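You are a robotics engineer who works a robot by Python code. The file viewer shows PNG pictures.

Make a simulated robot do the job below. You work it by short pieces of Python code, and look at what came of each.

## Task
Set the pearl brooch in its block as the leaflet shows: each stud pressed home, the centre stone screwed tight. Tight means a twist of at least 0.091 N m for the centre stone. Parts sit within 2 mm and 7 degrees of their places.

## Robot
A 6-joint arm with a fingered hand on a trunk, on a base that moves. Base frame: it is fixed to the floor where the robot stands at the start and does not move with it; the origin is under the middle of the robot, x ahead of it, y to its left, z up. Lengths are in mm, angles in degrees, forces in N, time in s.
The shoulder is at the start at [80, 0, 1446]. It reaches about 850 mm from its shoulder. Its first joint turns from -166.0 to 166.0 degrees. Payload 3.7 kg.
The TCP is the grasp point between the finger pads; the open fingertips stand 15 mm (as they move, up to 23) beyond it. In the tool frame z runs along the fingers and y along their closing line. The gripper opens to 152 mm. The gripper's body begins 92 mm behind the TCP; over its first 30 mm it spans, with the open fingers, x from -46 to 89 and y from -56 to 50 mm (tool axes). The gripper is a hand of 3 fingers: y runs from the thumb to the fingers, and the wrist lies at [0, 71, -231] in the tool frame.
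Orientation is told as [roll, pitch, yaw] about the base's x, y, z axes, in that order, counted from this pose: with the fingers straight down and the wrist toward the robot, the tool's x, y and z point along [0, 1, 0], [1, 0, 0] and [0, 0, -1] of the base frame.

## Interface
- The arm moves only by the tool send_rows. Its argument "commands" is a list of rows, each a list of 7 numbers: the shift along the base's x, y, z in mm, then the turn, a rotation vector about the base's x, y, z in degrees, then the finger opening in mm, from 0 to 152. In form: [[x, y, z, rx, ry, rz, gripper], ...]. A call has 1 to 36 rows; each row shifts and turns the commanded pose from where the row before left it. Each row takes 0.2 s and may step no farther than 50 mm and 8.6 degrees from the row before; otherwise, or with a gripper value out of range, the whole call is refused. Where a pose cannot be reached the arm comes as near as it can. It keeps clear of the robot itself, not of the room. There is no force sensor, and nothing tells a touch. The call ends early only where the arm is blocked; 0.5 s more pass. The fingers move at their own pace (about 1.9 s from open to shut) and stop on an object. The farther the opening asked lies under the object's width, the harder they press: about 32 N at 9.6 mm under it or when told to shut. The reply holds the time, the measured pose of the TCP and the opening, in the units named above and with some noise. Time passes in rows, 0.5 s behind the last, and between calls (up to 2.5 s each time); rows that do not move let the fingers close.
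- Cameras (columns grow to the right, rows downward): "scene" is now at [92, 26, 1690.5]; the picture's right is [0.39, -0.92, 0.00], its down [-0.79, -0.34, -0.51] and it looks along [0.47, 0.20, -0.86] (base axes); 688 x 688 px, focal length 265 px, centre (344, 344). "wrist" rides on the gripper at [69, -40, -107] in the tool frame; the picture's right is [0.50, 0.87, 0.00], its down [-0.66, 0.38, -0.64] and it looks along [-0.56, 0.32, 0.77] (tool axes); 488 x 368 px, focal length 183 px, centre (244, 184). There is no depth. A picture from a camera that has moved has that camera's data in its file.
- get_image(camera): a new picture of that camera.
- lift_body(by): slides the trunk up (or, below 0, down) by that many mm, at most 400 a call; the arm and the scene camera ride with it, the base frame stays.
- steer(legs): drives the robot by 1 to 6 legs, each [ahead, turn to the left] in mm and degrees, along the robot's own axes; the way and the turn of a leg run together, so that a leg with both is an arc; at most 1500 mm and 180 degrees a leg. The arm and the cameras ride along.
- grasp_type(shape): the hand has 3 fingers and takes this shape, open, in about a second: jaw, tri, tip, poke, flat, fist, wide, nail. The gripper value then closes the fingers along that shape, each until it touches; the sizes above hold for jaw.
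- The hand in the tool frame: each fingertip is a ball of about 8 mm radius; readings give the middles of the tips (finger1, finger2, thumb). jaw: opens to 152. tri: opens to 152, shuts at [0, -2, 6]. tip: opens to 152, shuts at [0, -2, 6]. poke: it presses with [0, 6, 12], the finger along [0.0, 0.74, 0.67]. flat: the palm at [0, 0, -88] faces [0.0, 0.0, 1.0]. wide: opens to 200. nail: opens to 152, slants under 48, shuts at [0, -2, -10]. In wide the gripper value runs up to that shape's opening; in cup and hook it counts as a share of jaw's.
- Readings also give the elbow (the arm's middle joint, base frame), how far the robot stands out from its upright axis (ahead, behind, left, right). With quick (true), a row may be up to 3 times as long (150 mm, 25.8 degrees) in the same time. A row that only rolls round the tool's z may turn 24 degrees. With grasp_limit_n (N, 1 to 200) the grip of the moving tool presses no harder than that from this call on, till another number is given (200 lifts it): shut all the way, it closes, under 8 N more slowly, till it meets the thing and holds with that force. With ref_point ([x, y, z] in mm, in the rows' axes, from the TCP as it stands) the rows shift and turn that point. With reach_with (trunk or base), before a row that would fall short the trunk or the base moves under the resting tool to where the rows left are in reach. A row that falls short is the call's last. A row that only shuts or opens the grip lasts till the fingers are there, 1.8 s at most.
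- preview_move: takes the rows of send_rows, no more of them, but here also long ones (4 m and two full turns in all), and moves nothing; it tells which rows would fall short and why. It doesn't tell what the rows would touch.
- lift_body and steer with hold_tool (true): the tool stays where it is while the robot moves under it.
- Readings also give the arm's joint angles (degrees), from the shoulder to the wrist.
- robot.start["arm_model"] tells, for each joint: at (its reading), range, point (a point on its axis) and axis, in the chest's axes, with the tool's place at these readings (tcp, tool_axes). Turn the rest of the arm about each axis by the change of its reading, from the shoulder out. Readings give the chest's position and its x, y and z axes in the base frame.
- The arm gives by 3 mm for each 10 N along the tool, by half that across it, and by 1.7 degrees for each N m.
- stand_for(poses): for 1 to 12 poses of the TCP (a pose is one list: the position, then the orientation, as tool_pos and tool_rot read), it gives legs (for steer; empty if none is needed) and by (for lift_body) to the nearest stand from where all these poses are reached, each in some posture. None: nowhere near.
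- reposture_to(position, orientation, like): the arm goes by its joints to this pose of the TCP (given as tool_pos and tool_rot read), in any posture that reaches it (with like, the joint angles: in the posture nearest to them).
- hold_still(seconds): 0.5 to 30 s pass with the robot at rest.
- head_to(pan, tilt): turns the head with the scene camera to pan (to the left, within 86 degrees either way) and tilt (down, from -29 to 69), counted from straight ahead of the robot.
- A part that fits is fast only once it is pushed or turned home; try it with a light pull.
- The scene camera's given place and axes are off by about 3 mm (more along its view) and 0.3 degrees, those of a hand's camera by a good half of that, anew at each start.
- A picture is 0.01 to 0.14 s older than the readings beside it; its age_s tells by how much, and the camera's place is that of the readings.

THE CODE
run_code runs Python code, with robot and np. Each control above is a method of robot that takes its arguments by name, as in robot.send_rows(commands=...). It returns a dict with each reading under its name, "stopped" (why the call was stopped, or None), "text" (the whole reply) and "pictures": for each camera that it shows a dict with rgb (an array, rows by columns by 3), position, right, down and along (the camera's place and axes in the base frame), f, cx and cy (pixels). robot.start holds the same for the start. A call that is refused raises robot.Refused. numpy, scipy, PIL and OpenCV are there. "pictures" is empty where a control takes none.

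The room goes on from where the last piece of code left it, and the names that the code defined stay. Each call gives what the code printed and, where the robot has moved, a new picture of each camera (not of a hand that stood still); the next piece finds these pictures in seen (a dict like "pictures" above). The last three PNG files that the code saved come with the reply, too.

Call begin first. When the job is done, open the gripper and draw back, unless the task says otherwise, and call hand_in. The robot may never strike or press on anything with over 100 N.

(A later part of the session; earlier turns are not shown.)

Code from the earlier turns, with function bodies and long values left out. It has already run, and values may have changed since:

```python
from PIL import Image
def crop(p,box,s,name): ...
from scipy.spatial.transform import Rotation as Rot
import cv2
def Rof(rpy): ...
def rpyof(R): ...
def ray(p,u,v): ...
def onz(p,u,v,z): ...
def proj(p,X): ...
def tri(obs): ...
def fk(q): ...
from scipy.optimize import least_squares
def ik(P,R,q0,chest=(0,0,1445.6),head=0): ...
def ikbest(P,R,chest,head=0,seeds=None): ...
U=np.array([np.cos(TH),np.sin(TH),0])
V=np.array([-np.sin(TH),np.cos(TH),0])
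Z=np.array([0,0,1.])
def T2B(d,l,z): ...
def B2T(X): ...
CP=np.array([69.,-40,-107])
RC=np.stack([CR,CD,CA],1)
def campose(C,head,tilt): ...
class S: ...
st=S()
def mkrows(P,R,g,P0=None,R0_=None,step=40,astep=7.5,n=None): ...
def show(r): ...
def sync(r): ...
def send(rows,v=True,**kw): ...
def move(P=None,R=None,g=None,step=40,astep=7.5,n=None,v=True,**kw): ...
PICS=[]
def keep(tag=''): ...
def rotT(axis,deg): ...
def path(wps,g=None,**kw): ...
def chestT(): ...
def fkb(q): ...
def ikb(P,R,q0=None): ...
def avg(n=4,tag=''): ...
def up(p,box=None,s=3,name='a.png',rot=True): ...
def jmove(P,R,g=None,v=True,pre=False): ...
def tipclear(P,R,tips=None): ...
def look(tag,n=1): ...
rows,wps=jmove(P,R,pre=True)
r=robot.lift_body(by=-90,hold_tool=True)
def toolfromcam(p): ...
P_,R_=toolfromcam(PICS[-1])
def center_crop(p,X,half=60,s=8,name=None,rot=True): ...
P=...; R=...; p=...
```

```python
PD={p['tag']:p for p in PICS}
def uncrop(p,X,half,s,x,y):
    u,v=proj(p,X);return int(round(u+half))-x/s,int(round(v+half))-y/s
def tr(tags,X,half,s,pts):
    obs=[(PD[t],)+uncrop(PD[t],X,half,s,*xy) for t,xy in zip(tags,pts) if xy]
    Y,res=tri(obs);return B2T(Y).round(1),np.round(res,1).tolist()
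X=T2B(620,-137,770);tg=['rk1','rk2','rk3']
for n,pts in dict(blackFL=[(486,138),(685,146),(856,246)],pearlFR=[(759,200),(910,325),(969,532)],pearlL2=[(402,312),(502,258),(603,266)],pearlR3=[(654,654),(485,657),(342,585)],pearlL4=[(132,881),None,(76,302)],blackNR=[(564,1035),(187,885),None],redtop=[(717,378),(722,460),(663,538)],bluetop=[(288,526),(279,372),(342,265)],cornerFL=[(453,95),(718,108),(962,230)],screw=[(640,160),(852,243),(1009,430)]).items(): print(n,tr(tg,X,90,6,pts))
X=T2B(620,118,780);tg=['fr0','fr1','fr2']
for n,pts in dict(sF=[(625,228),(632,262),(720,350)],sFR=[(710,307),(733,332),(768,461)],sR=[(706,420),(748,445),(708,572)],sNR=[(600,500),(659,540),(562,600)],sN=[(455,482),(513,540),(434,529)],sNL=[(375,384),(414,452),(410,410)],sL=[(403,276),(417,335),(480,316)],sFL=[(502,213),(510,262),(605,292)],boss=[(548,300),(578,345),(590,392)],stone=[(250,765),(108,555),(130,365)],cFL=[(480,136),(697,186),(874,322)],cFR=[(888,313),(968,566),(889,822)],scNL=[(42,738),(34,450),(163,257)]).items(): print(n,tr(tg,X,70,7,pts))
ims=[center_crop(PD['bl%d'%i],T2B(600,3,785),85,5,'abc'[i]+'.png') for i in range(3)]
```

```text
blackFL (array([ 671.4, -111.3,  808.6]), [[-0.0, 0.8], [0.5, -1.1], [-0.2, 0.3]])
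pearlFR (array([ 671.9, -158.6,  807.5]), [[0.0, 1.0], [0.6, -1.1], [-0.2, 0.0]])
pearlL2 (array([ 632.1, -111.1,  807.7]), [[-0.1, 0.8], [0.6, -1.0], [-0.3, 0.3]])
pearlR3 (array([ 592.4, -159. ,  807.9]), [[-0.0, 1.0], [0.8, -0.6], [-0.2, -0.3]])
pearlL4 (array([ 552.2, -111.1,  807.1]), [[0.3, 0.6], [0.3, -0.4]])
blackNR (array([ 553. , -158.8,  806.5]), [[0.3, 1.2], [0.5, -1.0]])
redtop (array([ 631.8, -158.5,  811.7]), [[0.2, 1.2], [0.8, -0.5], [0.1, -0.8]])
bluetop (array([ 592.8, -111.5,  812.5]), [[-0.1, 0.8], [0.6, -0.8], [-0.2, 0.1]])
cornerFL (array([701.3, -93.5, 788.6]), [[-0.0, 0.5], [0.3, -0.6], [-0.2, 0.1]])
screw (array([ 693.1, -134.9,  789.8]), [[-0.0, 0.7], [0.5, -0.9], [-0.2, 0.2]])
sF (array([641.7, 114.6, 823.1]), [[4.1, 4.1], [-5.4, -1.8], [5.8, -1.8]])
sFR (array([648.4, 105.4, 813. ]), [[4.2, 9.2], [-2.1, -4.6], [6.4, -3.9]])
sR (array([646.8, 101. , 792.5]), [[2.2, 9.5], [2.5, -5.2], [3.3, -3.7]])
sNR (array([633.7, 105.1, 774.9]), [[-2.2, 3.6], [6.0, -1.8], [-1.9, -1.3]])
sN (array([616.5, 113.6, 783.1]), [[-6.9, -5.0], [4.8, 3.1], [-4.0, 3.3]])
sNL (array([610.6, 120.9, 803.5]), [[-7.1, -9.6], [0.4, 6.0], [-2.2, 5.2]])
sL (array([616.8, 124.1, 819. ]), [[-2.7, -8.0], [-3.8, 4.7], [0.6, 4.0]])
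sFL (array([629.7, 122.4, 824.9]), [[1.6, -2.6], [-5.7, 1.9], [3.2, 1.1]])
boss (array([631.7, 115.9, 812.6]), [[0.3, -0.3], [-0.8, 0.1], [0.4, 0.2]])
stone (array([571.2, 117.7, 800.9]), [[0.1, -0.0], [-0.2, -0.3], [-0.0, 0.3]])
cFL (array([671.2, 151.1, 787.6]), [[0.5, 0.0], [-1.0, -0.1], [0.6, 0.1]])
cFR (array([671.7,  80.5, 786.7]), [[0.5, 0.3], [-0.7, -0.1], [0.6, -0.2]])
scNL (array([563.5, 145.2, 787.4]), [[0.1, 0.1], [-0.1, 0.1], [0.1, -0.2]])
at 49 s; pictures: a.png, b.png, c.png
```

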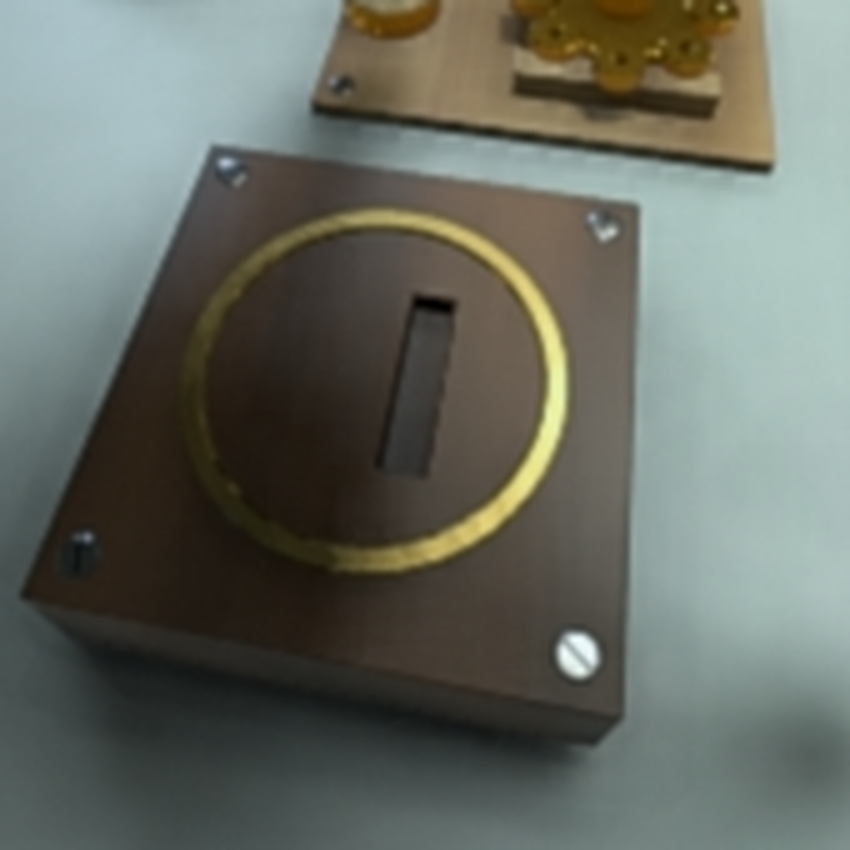

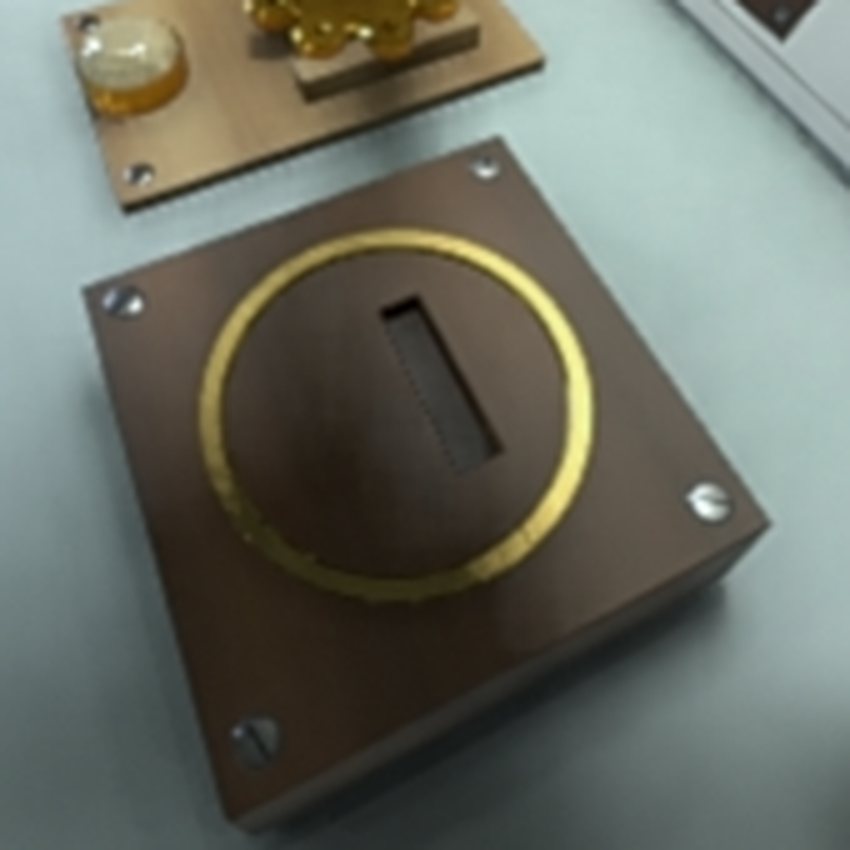

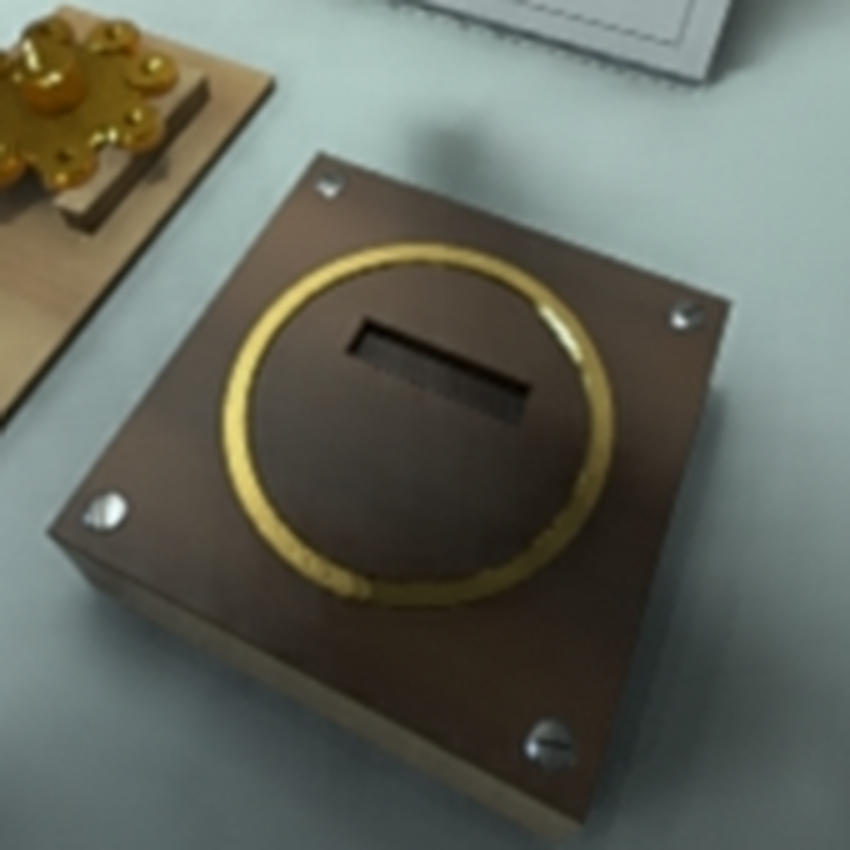

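```python
print([(i,p['tag']) for i,p in enumerate(PICS)])
X=T2B(600,3,785);tg=['bl0','bl1','bl2']
for n,pts in dict(NL=[(213,146),(82,289),(47,532)],FL=[(640,204),(500,136),(320,151)],FR=[(623,716),(772,522),(732,301)],NR=[(21,596),(228,820),(582,822)],slFL=[(456,299),(419,294),(367,316)],slNL=[(415,294),(379,312),(345,351)],slFR=[(428,477),(504,455),(533,386)],slNR=[(376,468),(459,476),(520,427)]).items(): print(n,tr(tg,X,85,5,pts))
A,B,C_=PICS[1],PICS[3],PICS[4]
def u4(x,y): return (390-x/4,300-y/4)
def u3(x,y): return (488-x/3,368-y/3)
pts=[]
for n,(a_,b_,c_) in dict(TL=[(802,681),(513,852),(399,558)],TR=[(952,681),(775,847),(654,556)],BL=[(803,832),(507,1173),(395,822)],BR=[(952,829),(798,1166),(659,818)],p7=[(874,645),(640,782),(525,497)],p34=[(876,455),(634,463),(527,186)]).items():
    Y,res=tri([(A,)+u3(*a_),(B,)+u4(*b_),(C_,)+u4(*c_)]);print(n,B2T(Y).round(1),np.round(res,1).tolist());pts.append(Y)
pts=np.array(pts);L0=pts.mean(0);LN=np.linalg.svd(pts-L0)[2][2];LN*=np.sign(LN[2]);print(B2T(L0),B2T(LN))
for p in PICS[1:]:
    P_,R_=toolfromcam(p);print(p['tag'],tipclear(P_,R_))
```

```text
[(0, 'first'), (1, 'leaf1'), (2, 'leaf0'), (3, 'leaf1'), (4, 'leaf2'), (5, 'top1'), (6, 'fr0'), (7, 'fr1'), (8, 'fr2'), (9, 'bl0'), (10, 'bl1'), (11, 'bl2'), (12, 'rk1'), (13, 'rk2'), (14, 'rk3')]
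NL (array([547.4,  45.3, 809.8]), [[-0.2, 0.0], [0.2, 0.2], [-0.3, -0.3]])
FL (array([636.8,  45.2, 810.1]), [[-0.3, -0.2], [0.6, 0.2], [-0.3, 0.1]])
FR (array([637.1, -43.9, 809.8]), [[-0.4, -0.7], [1.1, 0.5], [-0.4, 0.1]])
NR (array([547.5, -44. , 809.8]), [[-0.3, -0.2], [0.4, 0.9], [-0.7, -0.6]])
slFL (array([604. ,  16.9, 810.9]), [[-0.3, -0.3], [0.7, 0.3], [-0.4, -0.1]])
slNL (array([596.2,  17.4, 809.6]), [[-0.3, -0.2], [0.5, 0.5], [-0.5, -0.3]])
slFR (array([604.4, -15.9, 809.3]), [[-0.1, -0.6], [0.6, 1.0], [-0.4, -0.3]])
slNR (array([595.8, -16.4, 810.4]), [[0.1, -0.7], [0.4, 0.8], [-0.2, -0.1]])
TL [751.4 120.1 859.1] [[0.1, -0.4], [0.2, 0.0], [-0.3, 0.4]]
TR [751.9  53.1 859.4] [[0.3, -0.1], [-0.3, -0.4], [-0.2, 0.5]]
BL [717.2 119.6 802.1] [[0.1, -0.1], [-0.0, -0.4], [-0.1, 0.4]]
BR [718.9  52.6 801.5] [[0.2, -0.2], [-0.2, -0.2], [-0.1, 0.4]]
p7 [761.4  87.3 871.8] [[0.1, -0.2], [0.1, 0.0], [-0.2, 0.3]]
p34 [802.8  87.1 947.1] [[0.1, -0.0], [0.1, -0.3], [-0.2, 0.3]]
[750.6037092   86.63117718 856.83597426] [-0.86280695 -0.01468609  0.50532017]
leaf1 (array([134.,  54., 136.]), array([939., 982., 939.]))
leaf0 (array([139.,  57.,  79.]), array([933., 995., 931.]))
leaf1 (array([87., 35., 88.]), array([ 932., 1004.,  930.]))
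leaf2 (array([80.,  9., 81.]), array([877., 929., 875.]))
top1 (array([218., 108., 111.]), array([885., 884., 885.]))
fr0 (array([162.,  36., 102.]), array([831., 830., 830.]))
fr1 (array([173.,  70.,  58.]), array([831., 829., 829.]))
fr2 (array([156., 110.,  31.]), array([831., 830., 830.]))
bl0 (array([184., 138.,  59.]), array([847., 846., 846.]))
bl1 (array([200.,  95.,  87.]), array([848., 847., 847.]))
bl2 (array([185.,  60., 134.]), array([847., 846., 846.]))
rk1 (array([155.,  33., 121.]), array([827., 826., 826.]))
rk2 (array([178.,  60.,  80.]), array([827., 826., 826.]))
rk3 (array([173.,  98.,  47.]), array([826., 825., 825.]))
at 49 s; pictures: none, as the robot has not moved
```

```python
from scipy import ndimage as ndi
for p in PICS[2:]:
    P_,R_=toolfromcam(p);r=p['r']
    print(p['tag'],(R_.T@(np.array(r['tool_pos'])-P_)).round(1),Rot.from_matrix(R_.T@Rof(r['tool_rot'])).as_rotvec(degrees=True).round(2),'cmd err',(P_-p['cmdP']).round(1),Rot.from_matrix(R_@p['cmdR'].T).as_rotvec(degrees=True).round(2), np.ptp(p['poss'],axis=0).round(1))
def ortho(p,c,z,half=50,s=8,cal=None):
    # table-frame orthophoto: up = depth, left = lateral
    n=int(2*half*s);a=(np.arange(n)+.5)/s-half
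    D,L=np.meshgrid(c[0]-a,c[1]-a,indexing='ij')
    X=D[...,None]*U+L[...,None]*V+Z*z
    uv=proj(cal(p) if cal else p,X).astype(np.float32)-0.5
    return cv2.remap(p['rgb'],uv[...,0],uv[...,1],cv2.INTER_CUBIC)
Image.fromarray(np.hstack([ortho(PD[t],(620,-135),788,100,2.5) for t in ('first','rk2','rk3')])).save('a.png')
Image.fromarray(np.hstack([ortho(PD[t],(615,116),787.5,65,4) for t in ('fr0','fr1','fr2')])).save('b.png')
```

```text
leaf0 [-0.5  0.4 -0.7] [ 0.04 -0.04  0.12] cmd err [-2.1  0.6  0.9] [ 0.11  0.03 -0.01] [0.1 0.1 0.1]
leaf1 [-0.3 -0.3  0. ] [ 0.06 -0.02 -0.07] cmd err [-3.3  0.2  2. ] [ 0.31 -0.14  0.04] [0.1 1.1 0.5]
leaf2 [-1.7 -0.9  0.6] [ 0.05  0.08 -0.06] cmd err [-3.5  0.1  2.4] [ 0.26 -0.1   0.16] [0.  0.1 0.1]
top1 [-1.3 -0.4 -0.4] [0.1  0.14 0.06] cmd err [-1.2 -0.7  0.4] [ 0.05 -0.17  0.16] [0.  0.  0.1]
fr0 [-0.2 -0.6 -0. ] [-0.03  0.08  0.09] cmd err [-1.  -0.9  0.9] [ 0.15  0.09 -0.01] [0.1 0.2 0.1]
fr1 [-0.9 -0.8 -0.1] [-0.    0.11 -0.04] cmd err [-1.4 -0.7  0.4] [ 0.15  0.25 -0.04] [0.1 0.1 0.1]
fr2 [-0.3 -0.6 -0.5] [0.04 0.03 0.19] cmd err [ 0.7 -1.5  1. ] [-0.18  0.13 -0.21] [0.1 0.1 0. ]
bl0 [ 0.5 -0.5  0.8] [-0.01  0.01 -0.  ] cmd err [-0.7 -0.3  2. ] [-0.1   0.18  0.2 ] [0.  0.1 0. ]
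bl1 [-0.   0.2  1.5] [ 0.08 -0.01 -0.05] cmd err [-0.4 -1.5  2.9] [ 0.22  0.2  -0.05] [0.  0.1 0.1]
bl2 [-0.9 -1.2 -0.6] [-0.   -0.01 -0.15] cmd err [-0.7  0.2  1.8] [ 0.15 -0.15  0.15] [0.  0.  0.1]
rk1 [-0.2  0.5 -0.5] [-0.05  0.12 -0.01] cmd err [-2.9 -1.7  2. ] [ 0.09 -0.2   0.09] [0.1 0.1 0. ]
rk2 [-0.6 -1.8  0.5] [0.08 0.08 0.03] cmd err [-0.7 -1.   2. ] [0.19 0.07 0.13] [0.  0.1 0.1]
rk3 [ 0.3 -0.7  0.6] [ 0.05  0.05 -0.05] cmd err [-1.2 -1.2  1.2] [ 0.08  0.14 -0.05] [0.1 0.  0.1]
at 49 s; pictures: a.png, b.png
```

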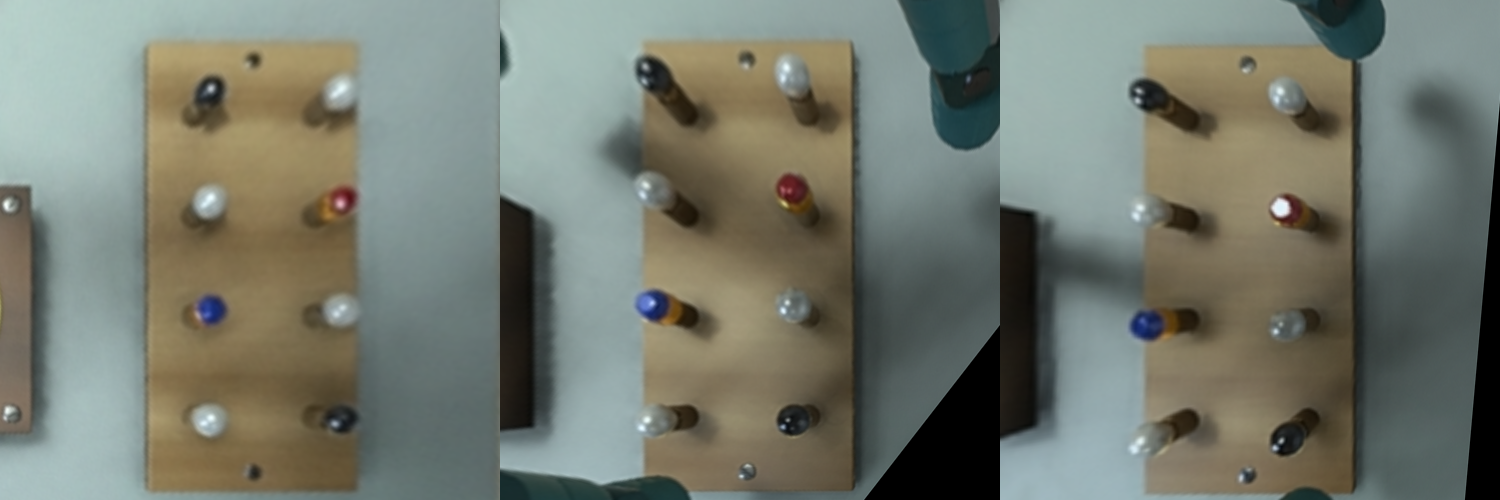

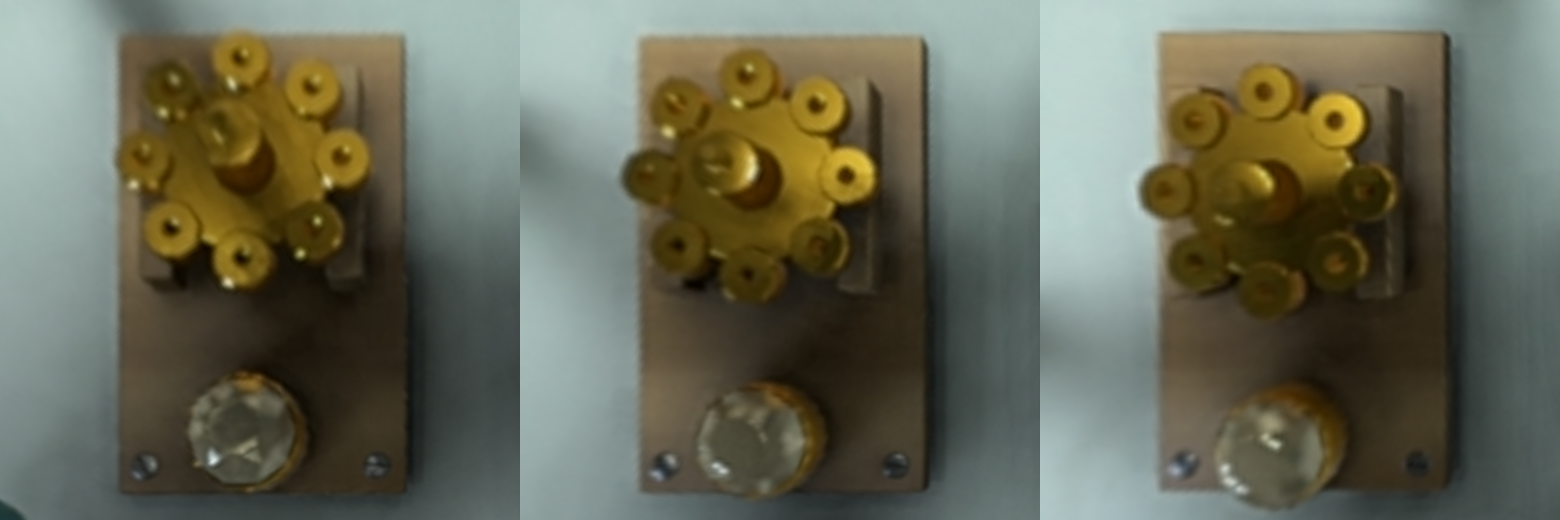

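```python
CAL=np.zeros(6)  # camera-frame offset (mm), rotvec (deg)
def cal(p,c=None,extra=None):
    c=CAL if c is None else c
    if extra is not None: c=c+extra
    M=np.stack([p['right'],p['down'],p['along']],1)
    q=dict(p);q['position']=np.array(p['position'])+M@c[:3]
    M2=M@Rot.from_rotvec(c[3:6],degrees=True).as_matrix()
    q['right'],q['down'],q['along']=M2.T
    return q
def TB(A): A=np.asarray(A,float); return A[...,0:1]*U+A[...,1:2]*V+A[...,2:3]*Z
def seg(a,b,n,m=0.08):
    t=np.linspace(m,1-m,n)[:,None];a=np.array(a,float);b=np.array(b,float)
    return a+(b-a)*t,np.tile((b-a)/np.linalg.norm(b-a),(n,1))
def rect(d,l,z,yaw,wd,wl,n=20,sides=(0,1,2,3)):
    c,s=np.cos(np.radians(yaw)),np.sin(np.radians(yaw))
    K=[np.array([d+c*a-s*b,l+s*a+c*b,z]) for a,b in [(wd/2,wl/2),(wd/2,-wl/2),(-wd/2,-wl/2),(-wd/2,wl/2)]]
    o=[seg(K[i],K[(i+1)%4],n) for i in sides]
    return np.vstack([x[0] for x in o]),np.vstack([x[1] for x in o])
def circ(d,l,z,r,n=40):
    t=np.linspace(0,2*np.pi,n,endpoint=False)
    return np.stack([d+r*np.cos(t),l+r*np.sin(t),z+0*t],1),np.stack([-np.sin(t),np.cos(t),0*t],1)
def handmask(p):
    im=cv2.GaussianBlur(p['rgb'],(3,3),0).astype(float)
    m=np.zeros(im.shape[:2],np.uint8)
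    for poly in ([(78,88),(140,88),(140,200),(160,300),(160,368),(40,368),(48,150)],[(346,88),(410,88),(440,150),(440,368),(325,368),(335,280),(358,180)],[(228,224),(260,224),(262,368),(226,368)],[(100,330),(200,292),(290,292),(400,330),(400,368),(100,368)]):
        cv2.fillPoly(m,[np.array(poly,np.int32)],1)
    return m>0
HM=handmask(PICS[5])
def findedges(p,X,Tn,rad=2.5,mask=None,minmag=6,sig=0.6):
    uv=proj(p,TB(X));uv2=proj(p,TB(X+Tn*0.1));t=uv2-uv;t/=np.linalg.norm(t,axis=1)[:,None];n=np.stack([-t[:,1],t[:,0]],1)
    s=np.arange(-rad-.5,rad+.51,0.125)
    im=p['rgb'].astype(np.float32)
    prof=0
    for k in (-1,0,1):
        Q=uv[:,None]+n[:,None]*s[None,:,None]+k*t[:,None]-0.5
        prof=prof+cv2.remap(im,Q[...,0].astype(np.float32),Q[...,1].astype(np.float32),cv2.INTER_CUBIC)/3
    g=np.linalg.norm(ndi.gaussian_filter1d(prof,sig*8,axis=1,order=1,mode='nearest'),axis=2)*8
    g=g[:,4:-4];s=s[4:-4];i=g.argmax(1);mag=g.max(1)
    ok=(i>0)&(i<len(s)-1)&(mag>minmag)&(uv[:,0]>4)&(uv[:,0]<484)&(uv[:,1]>4)&(uv[:,1]<364)&((TB(X)-p['position'])@p['along']>0)
    if mask is not None:
        ok&=~mask[np.clip(uv[:,1].astype(int),0,367),np.clip(uv[:,0].astype(int),0,487)]
    return uv+n*s[i][:,None],n,ok
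def silh(p,d,l,X,Tn):
    # keep only far-side (silhouette) top edges of a box
    C=B2T(p['position']);out=np.stack([-Tn[:,1],Tn[:,0]],1);out*=np.sign(((X[:,:2]-[d,l])*out).sum(1))[:,None]
    return ((C[:2]-X[:,:2])*out).sum(1)<0
def model(m):
    return [rect(m[0],m[1],m[2],m[3],m[4],m[4]),circ(m[0],m[1],m[2]+m[17],m[5]),circ(m[0],m[1],m[2]+m[17],m[6]),rect(m[7],m[8],m[9],m[3],m[10],m[11]),rect(m[12],m[13],m[14],m[3],m[15],m[16])]
m=np.array([592.2,.65,809.9,0,89.6,34,30.5, 612.5,-135,788,179,84, 614.3,115.8,787.5,114,70.5,0.0])
views=[p for p in PICS if p['tag'] in('top1','fr0','fr1','fr2','bl0','bl1','bl2','rk1','rk2','rk3','first','leaf1','leaf2')]
def draw(p,curves,s=3,box=None,name=None,rot=True,col=(255,0,0)):
    box=box or (0,0,488,368)
    im=np.array(Image.fromarray(p['rgb']).crop(box).resize(((box[2]-box[0])*s,(box[3]-box[1])*s),Image.LANCZOS))
    for X in curves:
        X=X[0] if isinstance(X,tuple) else X
        for u,v in np.atleast_2d(proj(p,TB(X))): 
            if abs(u)<2000 and abs(v)<2000: cv2.circle(im,(int(((u-box[0])*s-.5)*16),int(((v-box[1])*s-.5)*16)),20,col,-1,cv2.LINE_AA,4)
    im=Image.fromarray(im)
    if rot: im=im.rotate(180)
    if name: im.save(name)
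    return im
draw(PD['bl1'],model(m),name='a.png')
```

```text
at 49 s; pictures: a.png
```

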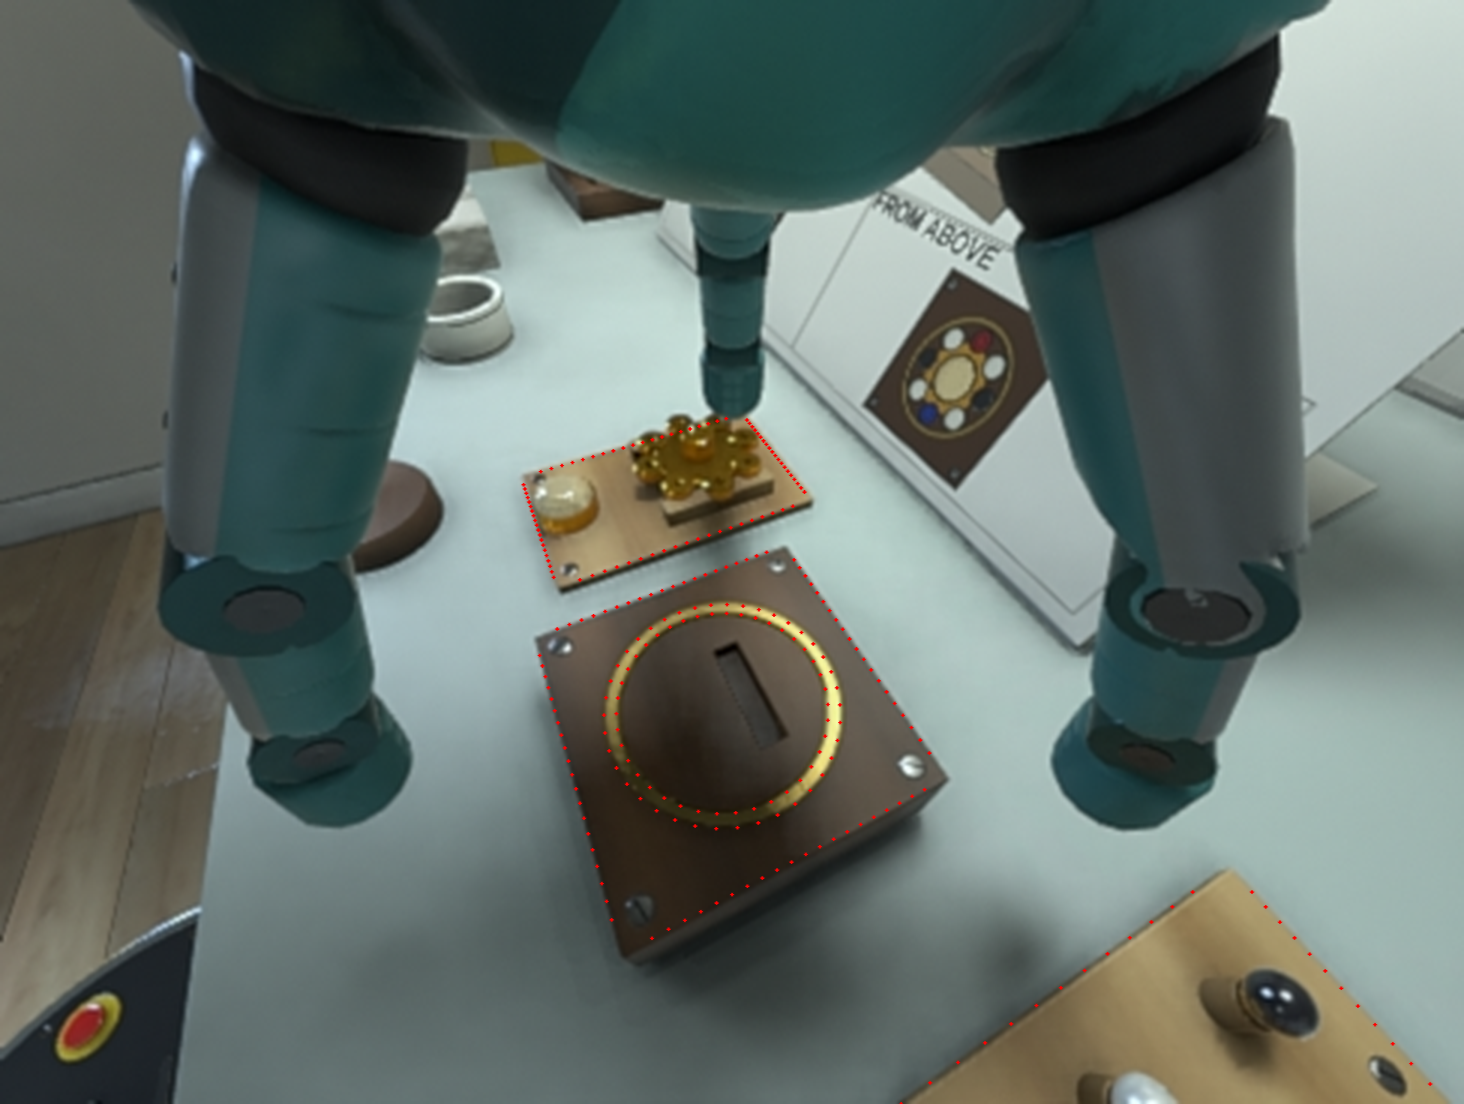

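```python
cen=lambda m:[(m[0],m[1]),None,None,(m[7],m[8]),(m[12],m[13])]
def gather(m,c,views,rad,ex=None):
    O=[]
    for vi,p in enumerate(views):
        q=cal(p,c,None if ex is None else ex[vi])
        for k,(X,Tn) in enumerate(model(m)):
            e,n,ok=findedges(q,X,Tn,rad,HM)
            if cen(m)[k]: ok&=silh(q,*cen(m)[k],X,Tn)
            if ok.any(): O.append((vi,k,ok,e[ok],n[ok]))
    return O
def resid(m,c,views,O,ex=None):
    M=[TB(x[0]) for x in model(m)];Q=[cal(p,c,None if ex is None else ex[i]) for i,p in enumerate(views)]
    return [((proj(Q[vi],M[k][ok])-e)*n).sum(1) for vi,k,ok,e,n in O]
c=np.zeros(6)
for it,rad in enumerate((3,2,1.5)):
    O=gather(m,c,views,rad)
    f=lambda x:np.r_[np.concatenate(resid(x[:18],x[18:],views,O)),x[18:21]/1.5*.3,x[21:]/.2*.3,x[17]*2]
    s=least_squares(f,np.r_[m,c],loss='soft_l1',f_scale=.2);m=s.x[:18];c=s.x[18:]
    print(m.round(2),c.round(2),np.median(np.abs(s.fun)))
rs=resid(m,c,views,O)
for vi,p in enumerate(views):
    r=np.concatenate([x for x,o in zip(rs,O) if o[0]==vi] or [[0]]);print(p['tag'],len(r),np.median(np.abs(r)).round(2))
print('tool-frame offset',RC@c[:3])
```

```text
[ 5.9214e+02  8.0000e-02  8.0698e+02  3.0000e-01  9.0160e+01  3.3140e+01
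  3.0370e+01  6.1261e+02 -1.3512e+02  7.8556e+02  1.8018e+02  8.3380e+01
  6.1447e+02  1.1469e+02  7.8334e+02  1.1610e+02  7.4970e+01  1.0100e+00] [ 0.39 -1.69  1.73  0.05 -0.1  -0.26] 0.4524745025067281
[ 5.9215e+02 -4.0000e-02  8.0664e+02  3.4000e-01  9.0200e+01  3.3210e+01
  3.0290e+01  6.1266e+02 -1.3517e+02  7.8519e+02  1.8043e+02  8.3420e+01
  6.1438e+02  1.1463e+02  7.8287e+02  1.1630e+02  7.5080e+01  1.2500e+00] [ 0.24 -1.92  1.83  0.06 -0.06 -0.27] 0.4402002146318381
[ 5.9214e+02 -2.0000e-02  8.0661e+02  3.4000e-01  9.0220e+01  3.3350e+01
  3.0290e+01  6.1268e+02 -1.3516e+02  7.8518e+02  1.8049e+02  8.3440e+01
  6.1436e+02  1.1464e+02  7.8277e+02  1.1634e+02  7.5180e+01  1.7100e+00] [ 0.1  -1.86  1.8   0.08 -0.01 -0.27] 0.40706555119564747
first 153 0.21
leaf1 64 0.13
leaf1 1 0.0
leaf2 39 0.22
top1 204 0.52
fr0 84 0.17
fr1 107 0.35
fr2 119 0.56
bl0 183 0.26
bl1 201 0.37
bl2 182 0.58
rk1 104 0.79
rk2 159 0.69
rk3 173 0.41
tool-frame offset [ 0.28243437 -0.04956336  2.5790147 ]
at 49 s; pictures: none, as the robot has not moved
```

```python
np.set_printoptions(suppress=True,linewidth=160)
views=[p for p in views if p is not PICS[3]]
nv=len(views);ex=np.zeros((nv,6))
for it,rad in enumerate((2.5,2,1.5)):
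    O=gather(m,c,views,rad,ex)
    def f(x):
        e=x[24:].reshape(nv,6)
        return np.r_[np.concatenate(resid(x[:18],x[18:24],views,O,e)),x[18:21]/1.5*.3,x[21:24]/.2*.3,x[17]*2,(e[:,:3]/.5*.3).ravel(),(e[:,3:]/.1*.3).ravel()]
    s=least_squares(f,np.r_[m,c,ex.ravel()],loss='soft_l1',f_scale=.2,max_nfev=25);m=s.x[:18];c=s.x[18:24];ex=s.x[24:].reshape(nv,6)
    print(m.round(2),c.round(2),np.median(np.abs(s.fun)))
rs=resid(m,c,views,O,ex)
for vi,p in enumerate(views):
    M=np.stack([p['right'],p['down'],p['along']],1)
    print(p['tag'],[(o[1],np.median(x).round(2),np.median(np.abs(x)).round(2)) for x,o in zip(rs,O) if o[0]==vi and len(x)>5].__repr__().replace('np.float64',''),(M@ex[vi,:3]).round(2),(M@ex[vi,3:]).round(2))
print('tool-frame offset',RC@c[:3])
draw(cal(PD['rk2'],c,ex[[p['tag'] for p in views].index('rk2')]),model(m),name='a.png')
```

```text
[ 592.03    0.33  808.67    0.3    89.85   33.2    30.12  612.61 -134.91  787.03  179.99   83.43  614.01  114.93  786.26  115.27   73.49    1.52] [-0.09 -1.16  0.38 -0.12  0.06 -0.16] 0.11739643596531252
[ 591.96    0.32  808.65    0.29   89.88   33.24   30.11  612.57 -134.93  787.02  180.05   83.46  613.92  114.88  786.32  115.25   73.44    1.73] [-0.09 -1.11  0.34 -0.1   0.07 -0.15] 0.11779294275342084
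[ 591.99    0.39  809.12    0.3    89.72   33.18   30.04  612.67 -134.86  787.12  180.18   83.57  613.92  114.77  786.92  114.97   73.14    1.8 ] [-0.12 -0.95  0.23 -0.12  0.07 -0.16] 0.11618834257309035
first [(0, (-0.12), (0.12)), (1, (-0.24), (0.24)), (2, (-0.0), (0.12)), (3, (-0.0), (0.09))] [-0.72  0.81 -0.57] [0.   0.08 0.01]
leaf1 [(0, (0.01), (0.01)), (3, (-0.0), (0.0)), (4, (-0.0), (0.12))] [-0.01 -0.    0.02] [-0.02 -0.01  0.05]
leaf2 [(3, (0.01), (0.11)), (4, (0.01), (0.01))] [ 0.38 -0.45  0.02] [-0.05 -0.05  0.  ]
top1 [(0, (0.0), (0.01)), (1, (0.0), (0.1)), (2, (0.05), (0.12)), (4, (0.03), (0.13))] [-0.27  0.2   0.38] [ 0.16 -0.04 -0.03]
fr0 [(0, (0.04), (0.04)), (1, (0.21), (0.21)), (2, (0.12), (0.33)), (4, (-0.0), (0.11))] [0.13 0.04 0.1 ] [ 0.   -0.01  0.01]
fr1 [(0, (0.11), (0.13)), (1, (0.13), (0.13)), (2, (-0.05), (0.05)), (4, (-0.0), (0.12))] [ 0.28 -0.43  0.65] [ 0.06  0.04 -0.02]
fr2 [(0, (0.04), (0.24)), (1, (0.12), (0.12)), (2, (-0.17), (0.17)), (4, (-0.0), (0.13))] [-0.76 -0.29 -0.42] [ 0.09  0.11 -0.09]
bl0 [(0, (0.01), (0.06)), (1, (-0.11), (0.11)), (2, (0.01), (0.1)), (4, (-0.08), (0.12))] [-0.09  0.13 -0.22] [-0.08 -0.02  0.02]
bl1 [(0, (-0.01), (0.1)), (1, (-0.1), (0.12)), (2, (-0.0), (0.12)), (3, (0.01), (0.12)), (4, (0.01), (0.09))] [-0.41  0.98 -0.99] [-0.09 -0.04  0.16]
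bl2 [(0, (-0.02), (0.12)), (1, (-0.09), (0.1)), (2, (0.02), (0.13)), (3, (0.04), (0.15)), (4, (-0.01), (0.13))] [ 0.28 -0.31 -0.13] [-0.03 -0.02 -0.05]
rk1 [(0, (-0.01), (0.01)), (1, (-0.03), (0.03)), (3, (0.02), (0.13)), (4, (0.19), (0.45))] [0.4  0.27 0.64] [ 0.05 -0.01  0.03]
rk2 [(0, (-0.0), (0.09)), (1, (0.22), (0.22)), (2, (0.08), (0.21)), (3, (-0.01), (0.11)), (4, (0.02), (0.14))] [-0.3  -0.37 -0.43] [-0.09  0.1  -0.1 ]
rk3 [(0, (0.01), (0.11)), (1, (0.19), (0.19)), (2, (-0.22), (0.42)), (3, (0.01), (0.1)), (4, (-0.0), (0.19))] [ 0.52 -0.15  0.04] [ 0.   -0.01  0.01]
tool-frame offset [ 0.44067145 -0.39597576  0.78849499]
at 49 s; pictures: a.png
```

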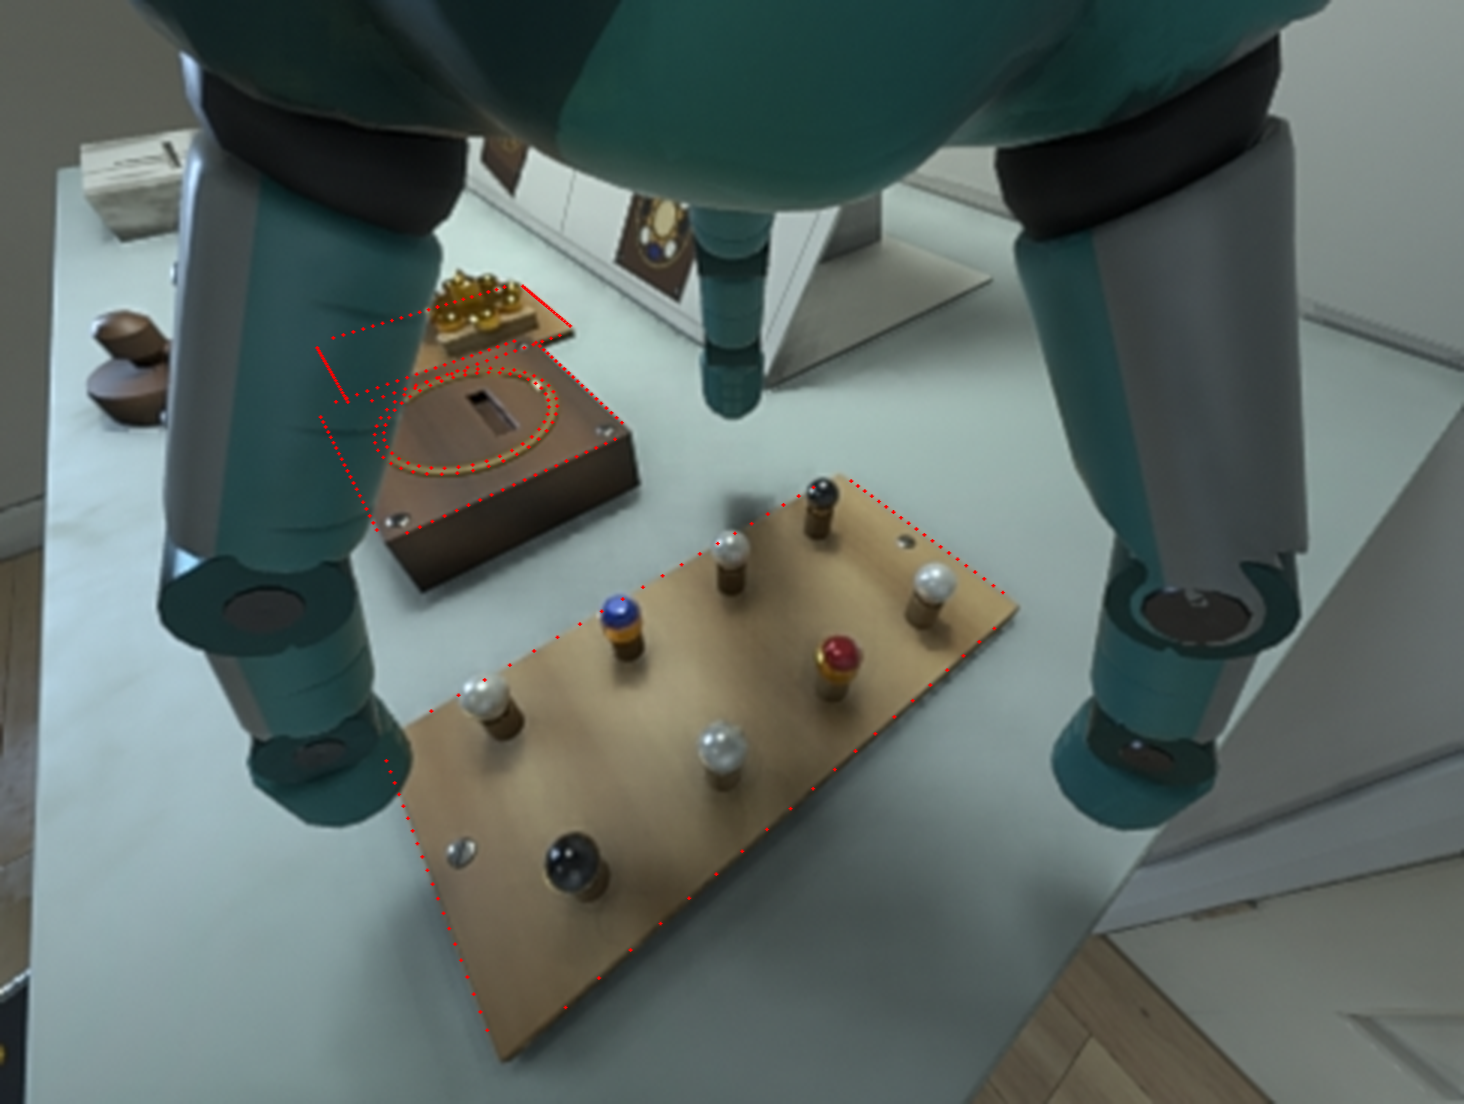

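```python
CAL=c.copy();M0=m.copy()
move(T2B(590,-135,880),Rof([0,0,135]))
rs=[robot.hold_still(seconds=0.5) for i in range(8)]
A=np.array([r['tool_pos']+r['tool_rot'] for r in rs]);print(A.mean(0).round(2),A.std(0).round(2))
ims=[]
for sh in ('jaw','tri','tip','nail'):
    r=robot.grasp_type(shape=sh);st.g=152
    for g in (60,40,30,20,12,0):
        r=send([[0,0,0,0,0,0,g]],v=False)
        print(sh,g,r['opening'],r['fingertips'])
        if g in(30,12,0):
            p=robot.get_image(camera='wrist')['pictures']['wrist'];ims.append(np.array(Image.fromarray(p['rgb']).crop((184,100,304,240)).resize((360,420),Image.LANCZOS).rotate(180)))
Image.fromarray(np.hstack([np.vstack(ims[i*3:i*3+3]) for i in range(4)])).save('a.png')
```

```text
t 50.1 pos [595.1, 104.4, 881.4] rot [0.0, -0.3, 134.9] open 152.0 q [9.9, 22.2, 0.0, 87.9, -32.9, -87.1, -126.9] chestz 1358.3 stop None
   err [-0.7 -1.9  1.4] [ 0.21  0.21 -0.1 ]
[595.35 104.21 881.44   0.1   -0.3  135.  ] [0.05 0.03 0.05 0.   0.   0.  ]
jaw 60 58.9 [[32.5, 18.5, 6.6], [-33.0, 19.5, 5.9], [-0.1, -39.2, 6.3]]
jaw 40 39.9 [[24.7, 14.2, 6.1], [-25.2, 14.5, 6.2], [-0.4, -28.5, 6.1]]
jaw 30 30.0 [[20.2, 11.3, 5.8], [-20.2, 11.1, 5.6], [-0.5, -22.7, 6.0]]
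jaw 20 20.3 [[11.9, 7.0, 4.6], [-12.6, 7.6, 3.9], [-0.4, -16.3, 4.4]]
jaw 12 12.9 [[10.1, 6.0, 4.8], [-9.3, 5.6, 5.0], [0.1, -12.9, 5.9]]
jaw 0 0.0 [[5.1, 3.7, 6.5], [-5.1, 3.0, 5.9], [-1.5, -5.6, 6.3]]
tri 60 60.3 [[33.0, 18.6, 5.8], [-33.0, 19.7, 6.8], [0.1, -39.8, 6.3]]
tri 40 40.2 [[25.1, 14.5, 6.9], [-25.2, 13.1, 6.5], [-0.2, -27.8, 6.2]]
tri 30 29.2 [[14.4, 8.0, 4.0], [-14.4, 7.3, 4.5], [-0.3, -20.1, 3.9]]
tri 20 20.6 [[11.6, 6.4, 5.0], [-11.2, 5.9, 4.0], [0.4, -14.6, 4.1]]
tri 12 11.9 [[8.0, 4.5, 4.0], [-7.9, 4.6, 3.9], [0.3, -10.5, 4.3]]
tri 0 0.0 [[7.1, 4.1, 6.9], [-7.1, 4.1, 7.7], [-0.2, -6.7, 7.0]]
tip 60 59.1 [[31.5, 18.0, 5.8], [-32.4, 18.5, 6.9], [0.0, -38.8, 6.6]]
tip 40 36.4 [[20.9, 11.3, 4.4], [-21.3, 11.8, 4.7], [-0.8, -24.8, 5.1]]
tip 30 28.2 [[18.4, 11.3, 5.0], [-18.5, 11.0, 6.6], [-0.1, -21.5, 5.7]]
tip 20 21.1 [[14.9, 7.4, 4.5], [-14.1, 8.4, 4.7], [-0.2, -18.5, 4.9]]
tip 12 11.2 [[9.5, 5.8, 4.2], [-10.1, 6.3, 4.9], [-0.7, -12.0, 4.5]]
tip 0 0.0 [[5.9, 4.3, 6.2], [-6.1, 3.7, 5.6], [0.0, -7.2, 6.2]]
nail 60 60.7 [[32.3, 19.0, -1.8], [-32.3, 19.6, -2.0], [0.2, -39.1, -0.4]]
nail 40 39.3 [[24.1, 14.3, -9.7], [-23.9, 14.7, -9.9], [-0.3, -27.6, -9.5]]
nail 30 28.6 [[18.7, 11.9, -10.5], [-18.8, 11.0, -10.0], [-0.2, -23.9, -10.8]]
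nail 20 19.4 [[13.7, 8.4, -10.5], [-13.6, 7.6, -10.6], [0.1, -18.4, -10.1]]
nail 12 11.0 [[10.2, 6.0, -11.0], [-11.0, 5.5, -11.6], [0.4, -13.7, -9.1]]
nail 0 0.0 [[6.4, 3.3, -9.4], [-5.9, 2.9, -10.7], [0.6, -5.9, -10.3]]
at 88 s; pictures: scene, wrist, a.png
```

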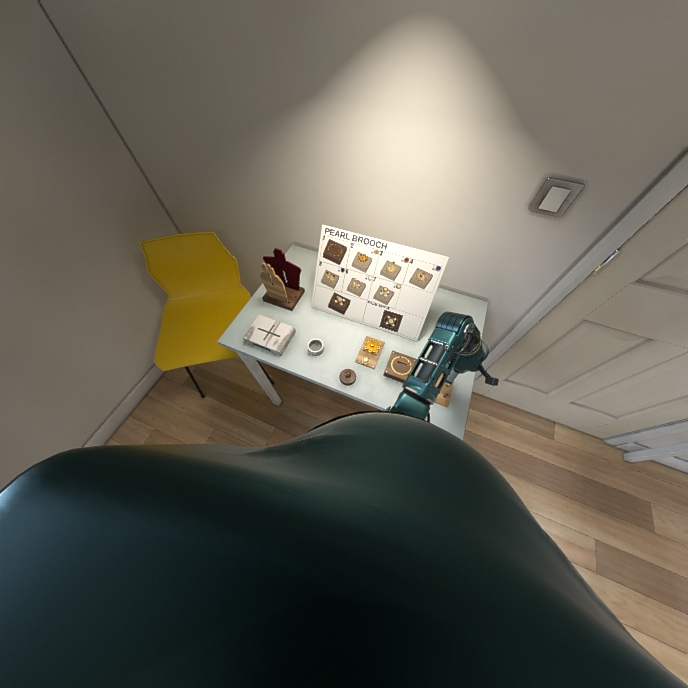

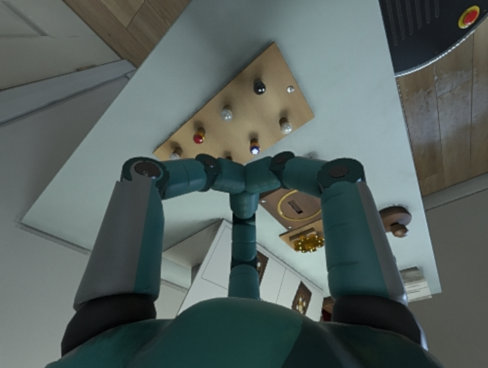

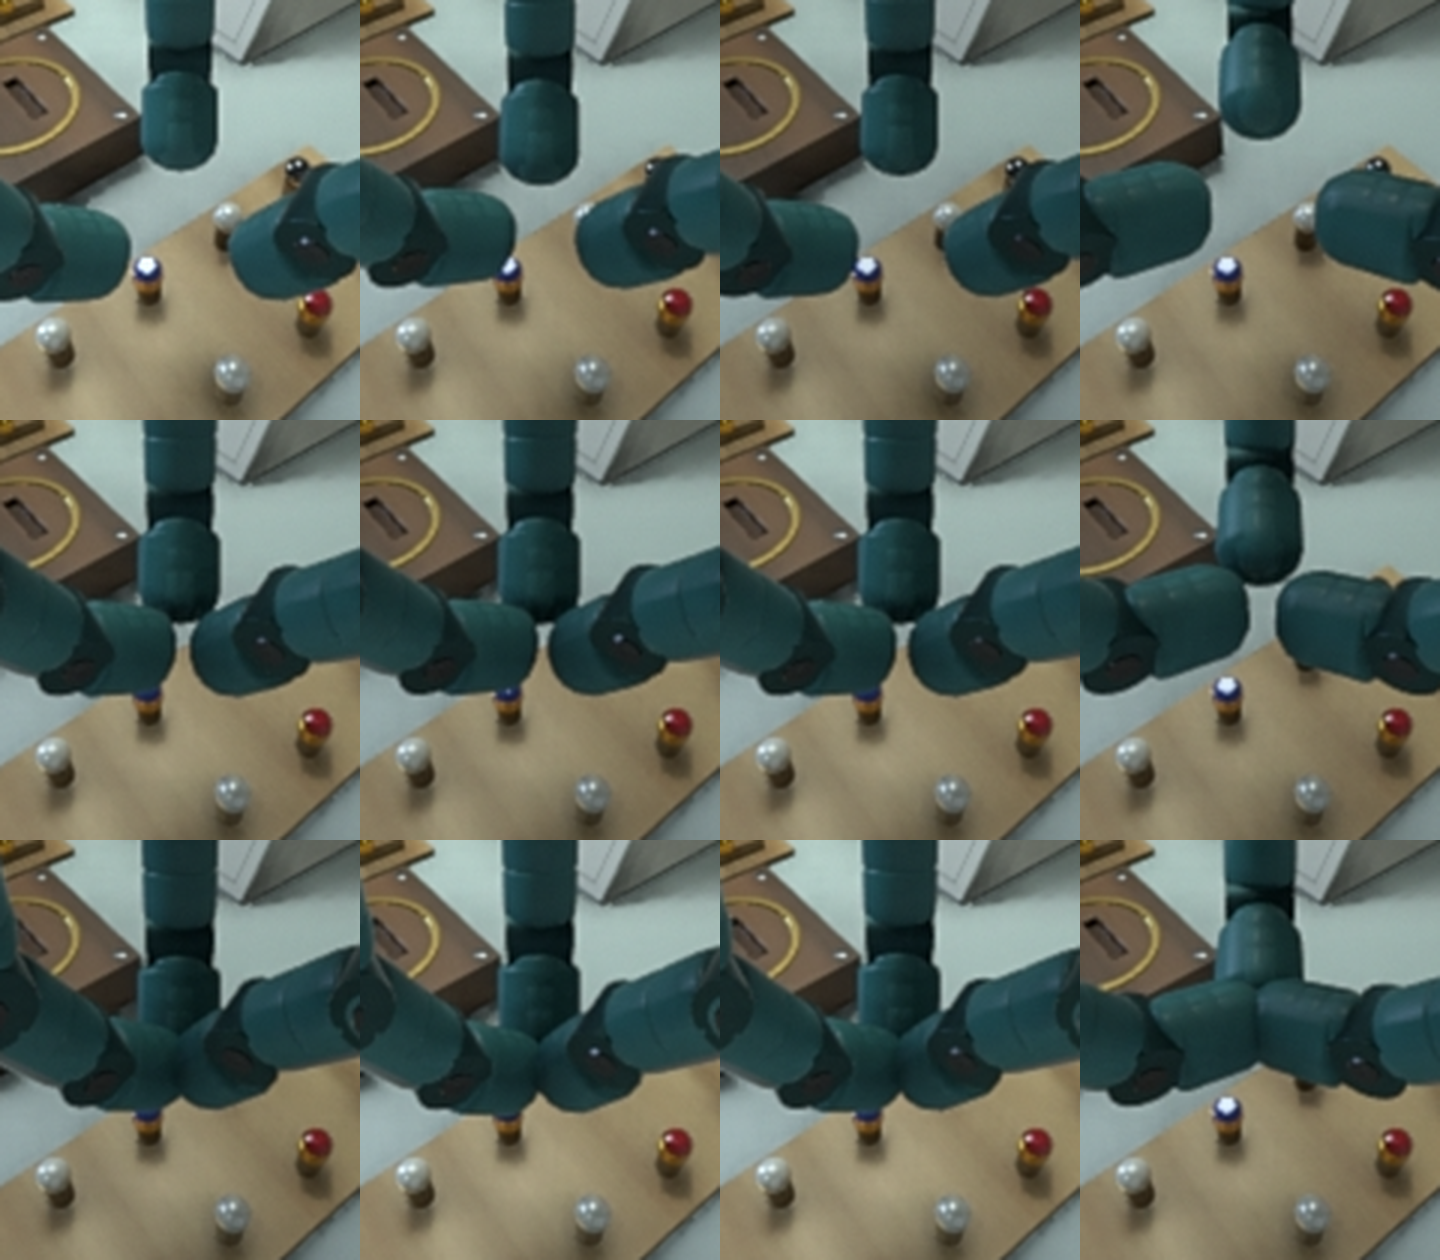

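```python
for vi,p in enumerate(views): p['ex']=ex[vi].copy()
def Q(p): return cal(p,CAL,p.get('ex'))
def tr(tags,X,half,s,pts):
    obs=[(Q(PD[t]),)+uncrop(PD[t],X,half,s,*xy) for t,xy in zip(tags,pts) if xy]
    Y,res=tri(obs);return B2T(Y).round(1),np.round(res,1).tolist()
X=T2B(620,118,780);tg=['fr0','fr1','fr2']
S0=[(625,228),(710,307),(706,420),(600,500),(455,482),(375,384),(403,276),(502,213)]
S1=[(632,262),(733,332),(748,445),(659,540),(513,540),(414,452),(417,335),(510,262)]
S2=[(768,461),(708,572),(562,600),(434,529),(410,410),(480,316),(605,292),(720,350)]
S1=[(733,332),(748,445),(659,540),(513,540),(414,452),(417,335),(510,262),(632,262)]
for k in range(8): print(k,tr(tg,X,70,7,[S0[k],S1[k],S2[k]]))
for sft in (0,1,-1): print(sft,tr(tg,X,70,7,[S0[0],S1[sft],S2[0]]),tr(tg,X,70,7,[S0[0],S1[sft],S2[-1]]))
for i,t in enumerate(tg): center_crop(PD[t],T2B(632,116,803),36,14,'abc'[i]+'.png')
```

```text
0 (array([654. , 115.5, 802.9]), [[-0.2, -0.2], [0.1, 0.1], [-0.2, 0.1]])
1 (array([647.4,  99.6, 803. ]), [[0.0, -0.2], [-0.2, 0.1], [0.0, 0.2]])
2 (array([631.2,  92.8, 803.6]), [[0.0, -0.1], [-0.1, 0.4], [0.1, -0.3]])
3 (array([615.3,  99.1, 803.5]), [[0.0, 0.1], [0.0, -0.0], [0.0, -0.1]])
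4 (array([609. , 115.4, 802.4]), [[-0.1, -0.2], [0.0, 0.2], [-0.0, 0.0]])
5 (array([615.3, 131.3, 802.9]), [[-0.2, -0.2], [0.1, -0.0], [-0.2, 0.2]])
6 (array([631.4, 137.7, 803.1]), [[-0.1, -0.1], [0.2, 0.1], [-0.1, -0.0]])
7 (array([647.3, 131.4, 802.8]), [[-0.3, -0.6], [-0.1, 0.3], [-0.2, 0.4]])
0 (array([654. , 115.5, 802.9]), [[-0.2, -0.2], [0.1, 0.1], [-0.2, 0.1]]) (array([644.6, 111. , 820.4]), [[-1.0, 3.3], [4.5, 4.6], [1.6, -7.6]])
1 (array([652.4, 111. , 801.3]), [[-3.5, -4.1], [1.6, 11.0], [2.2, -5.2]]) (array([642.1, 105.6, 821.7]), [[-5.5, -0.1], [5.9, 15.8], [5.1, -12.3]])
-1 (array([647.7, 116. , 811.6]), [[2.8, 1.4], [-9.1, -6.1], [5.7, 7.0]]) (array([641.1, 114. , 823.2]), [[3.8, 4.1], [-4.8, -1.9], [5.4, -1.7]])
at 88 s; pictures: a.png, b.png, c.png
```

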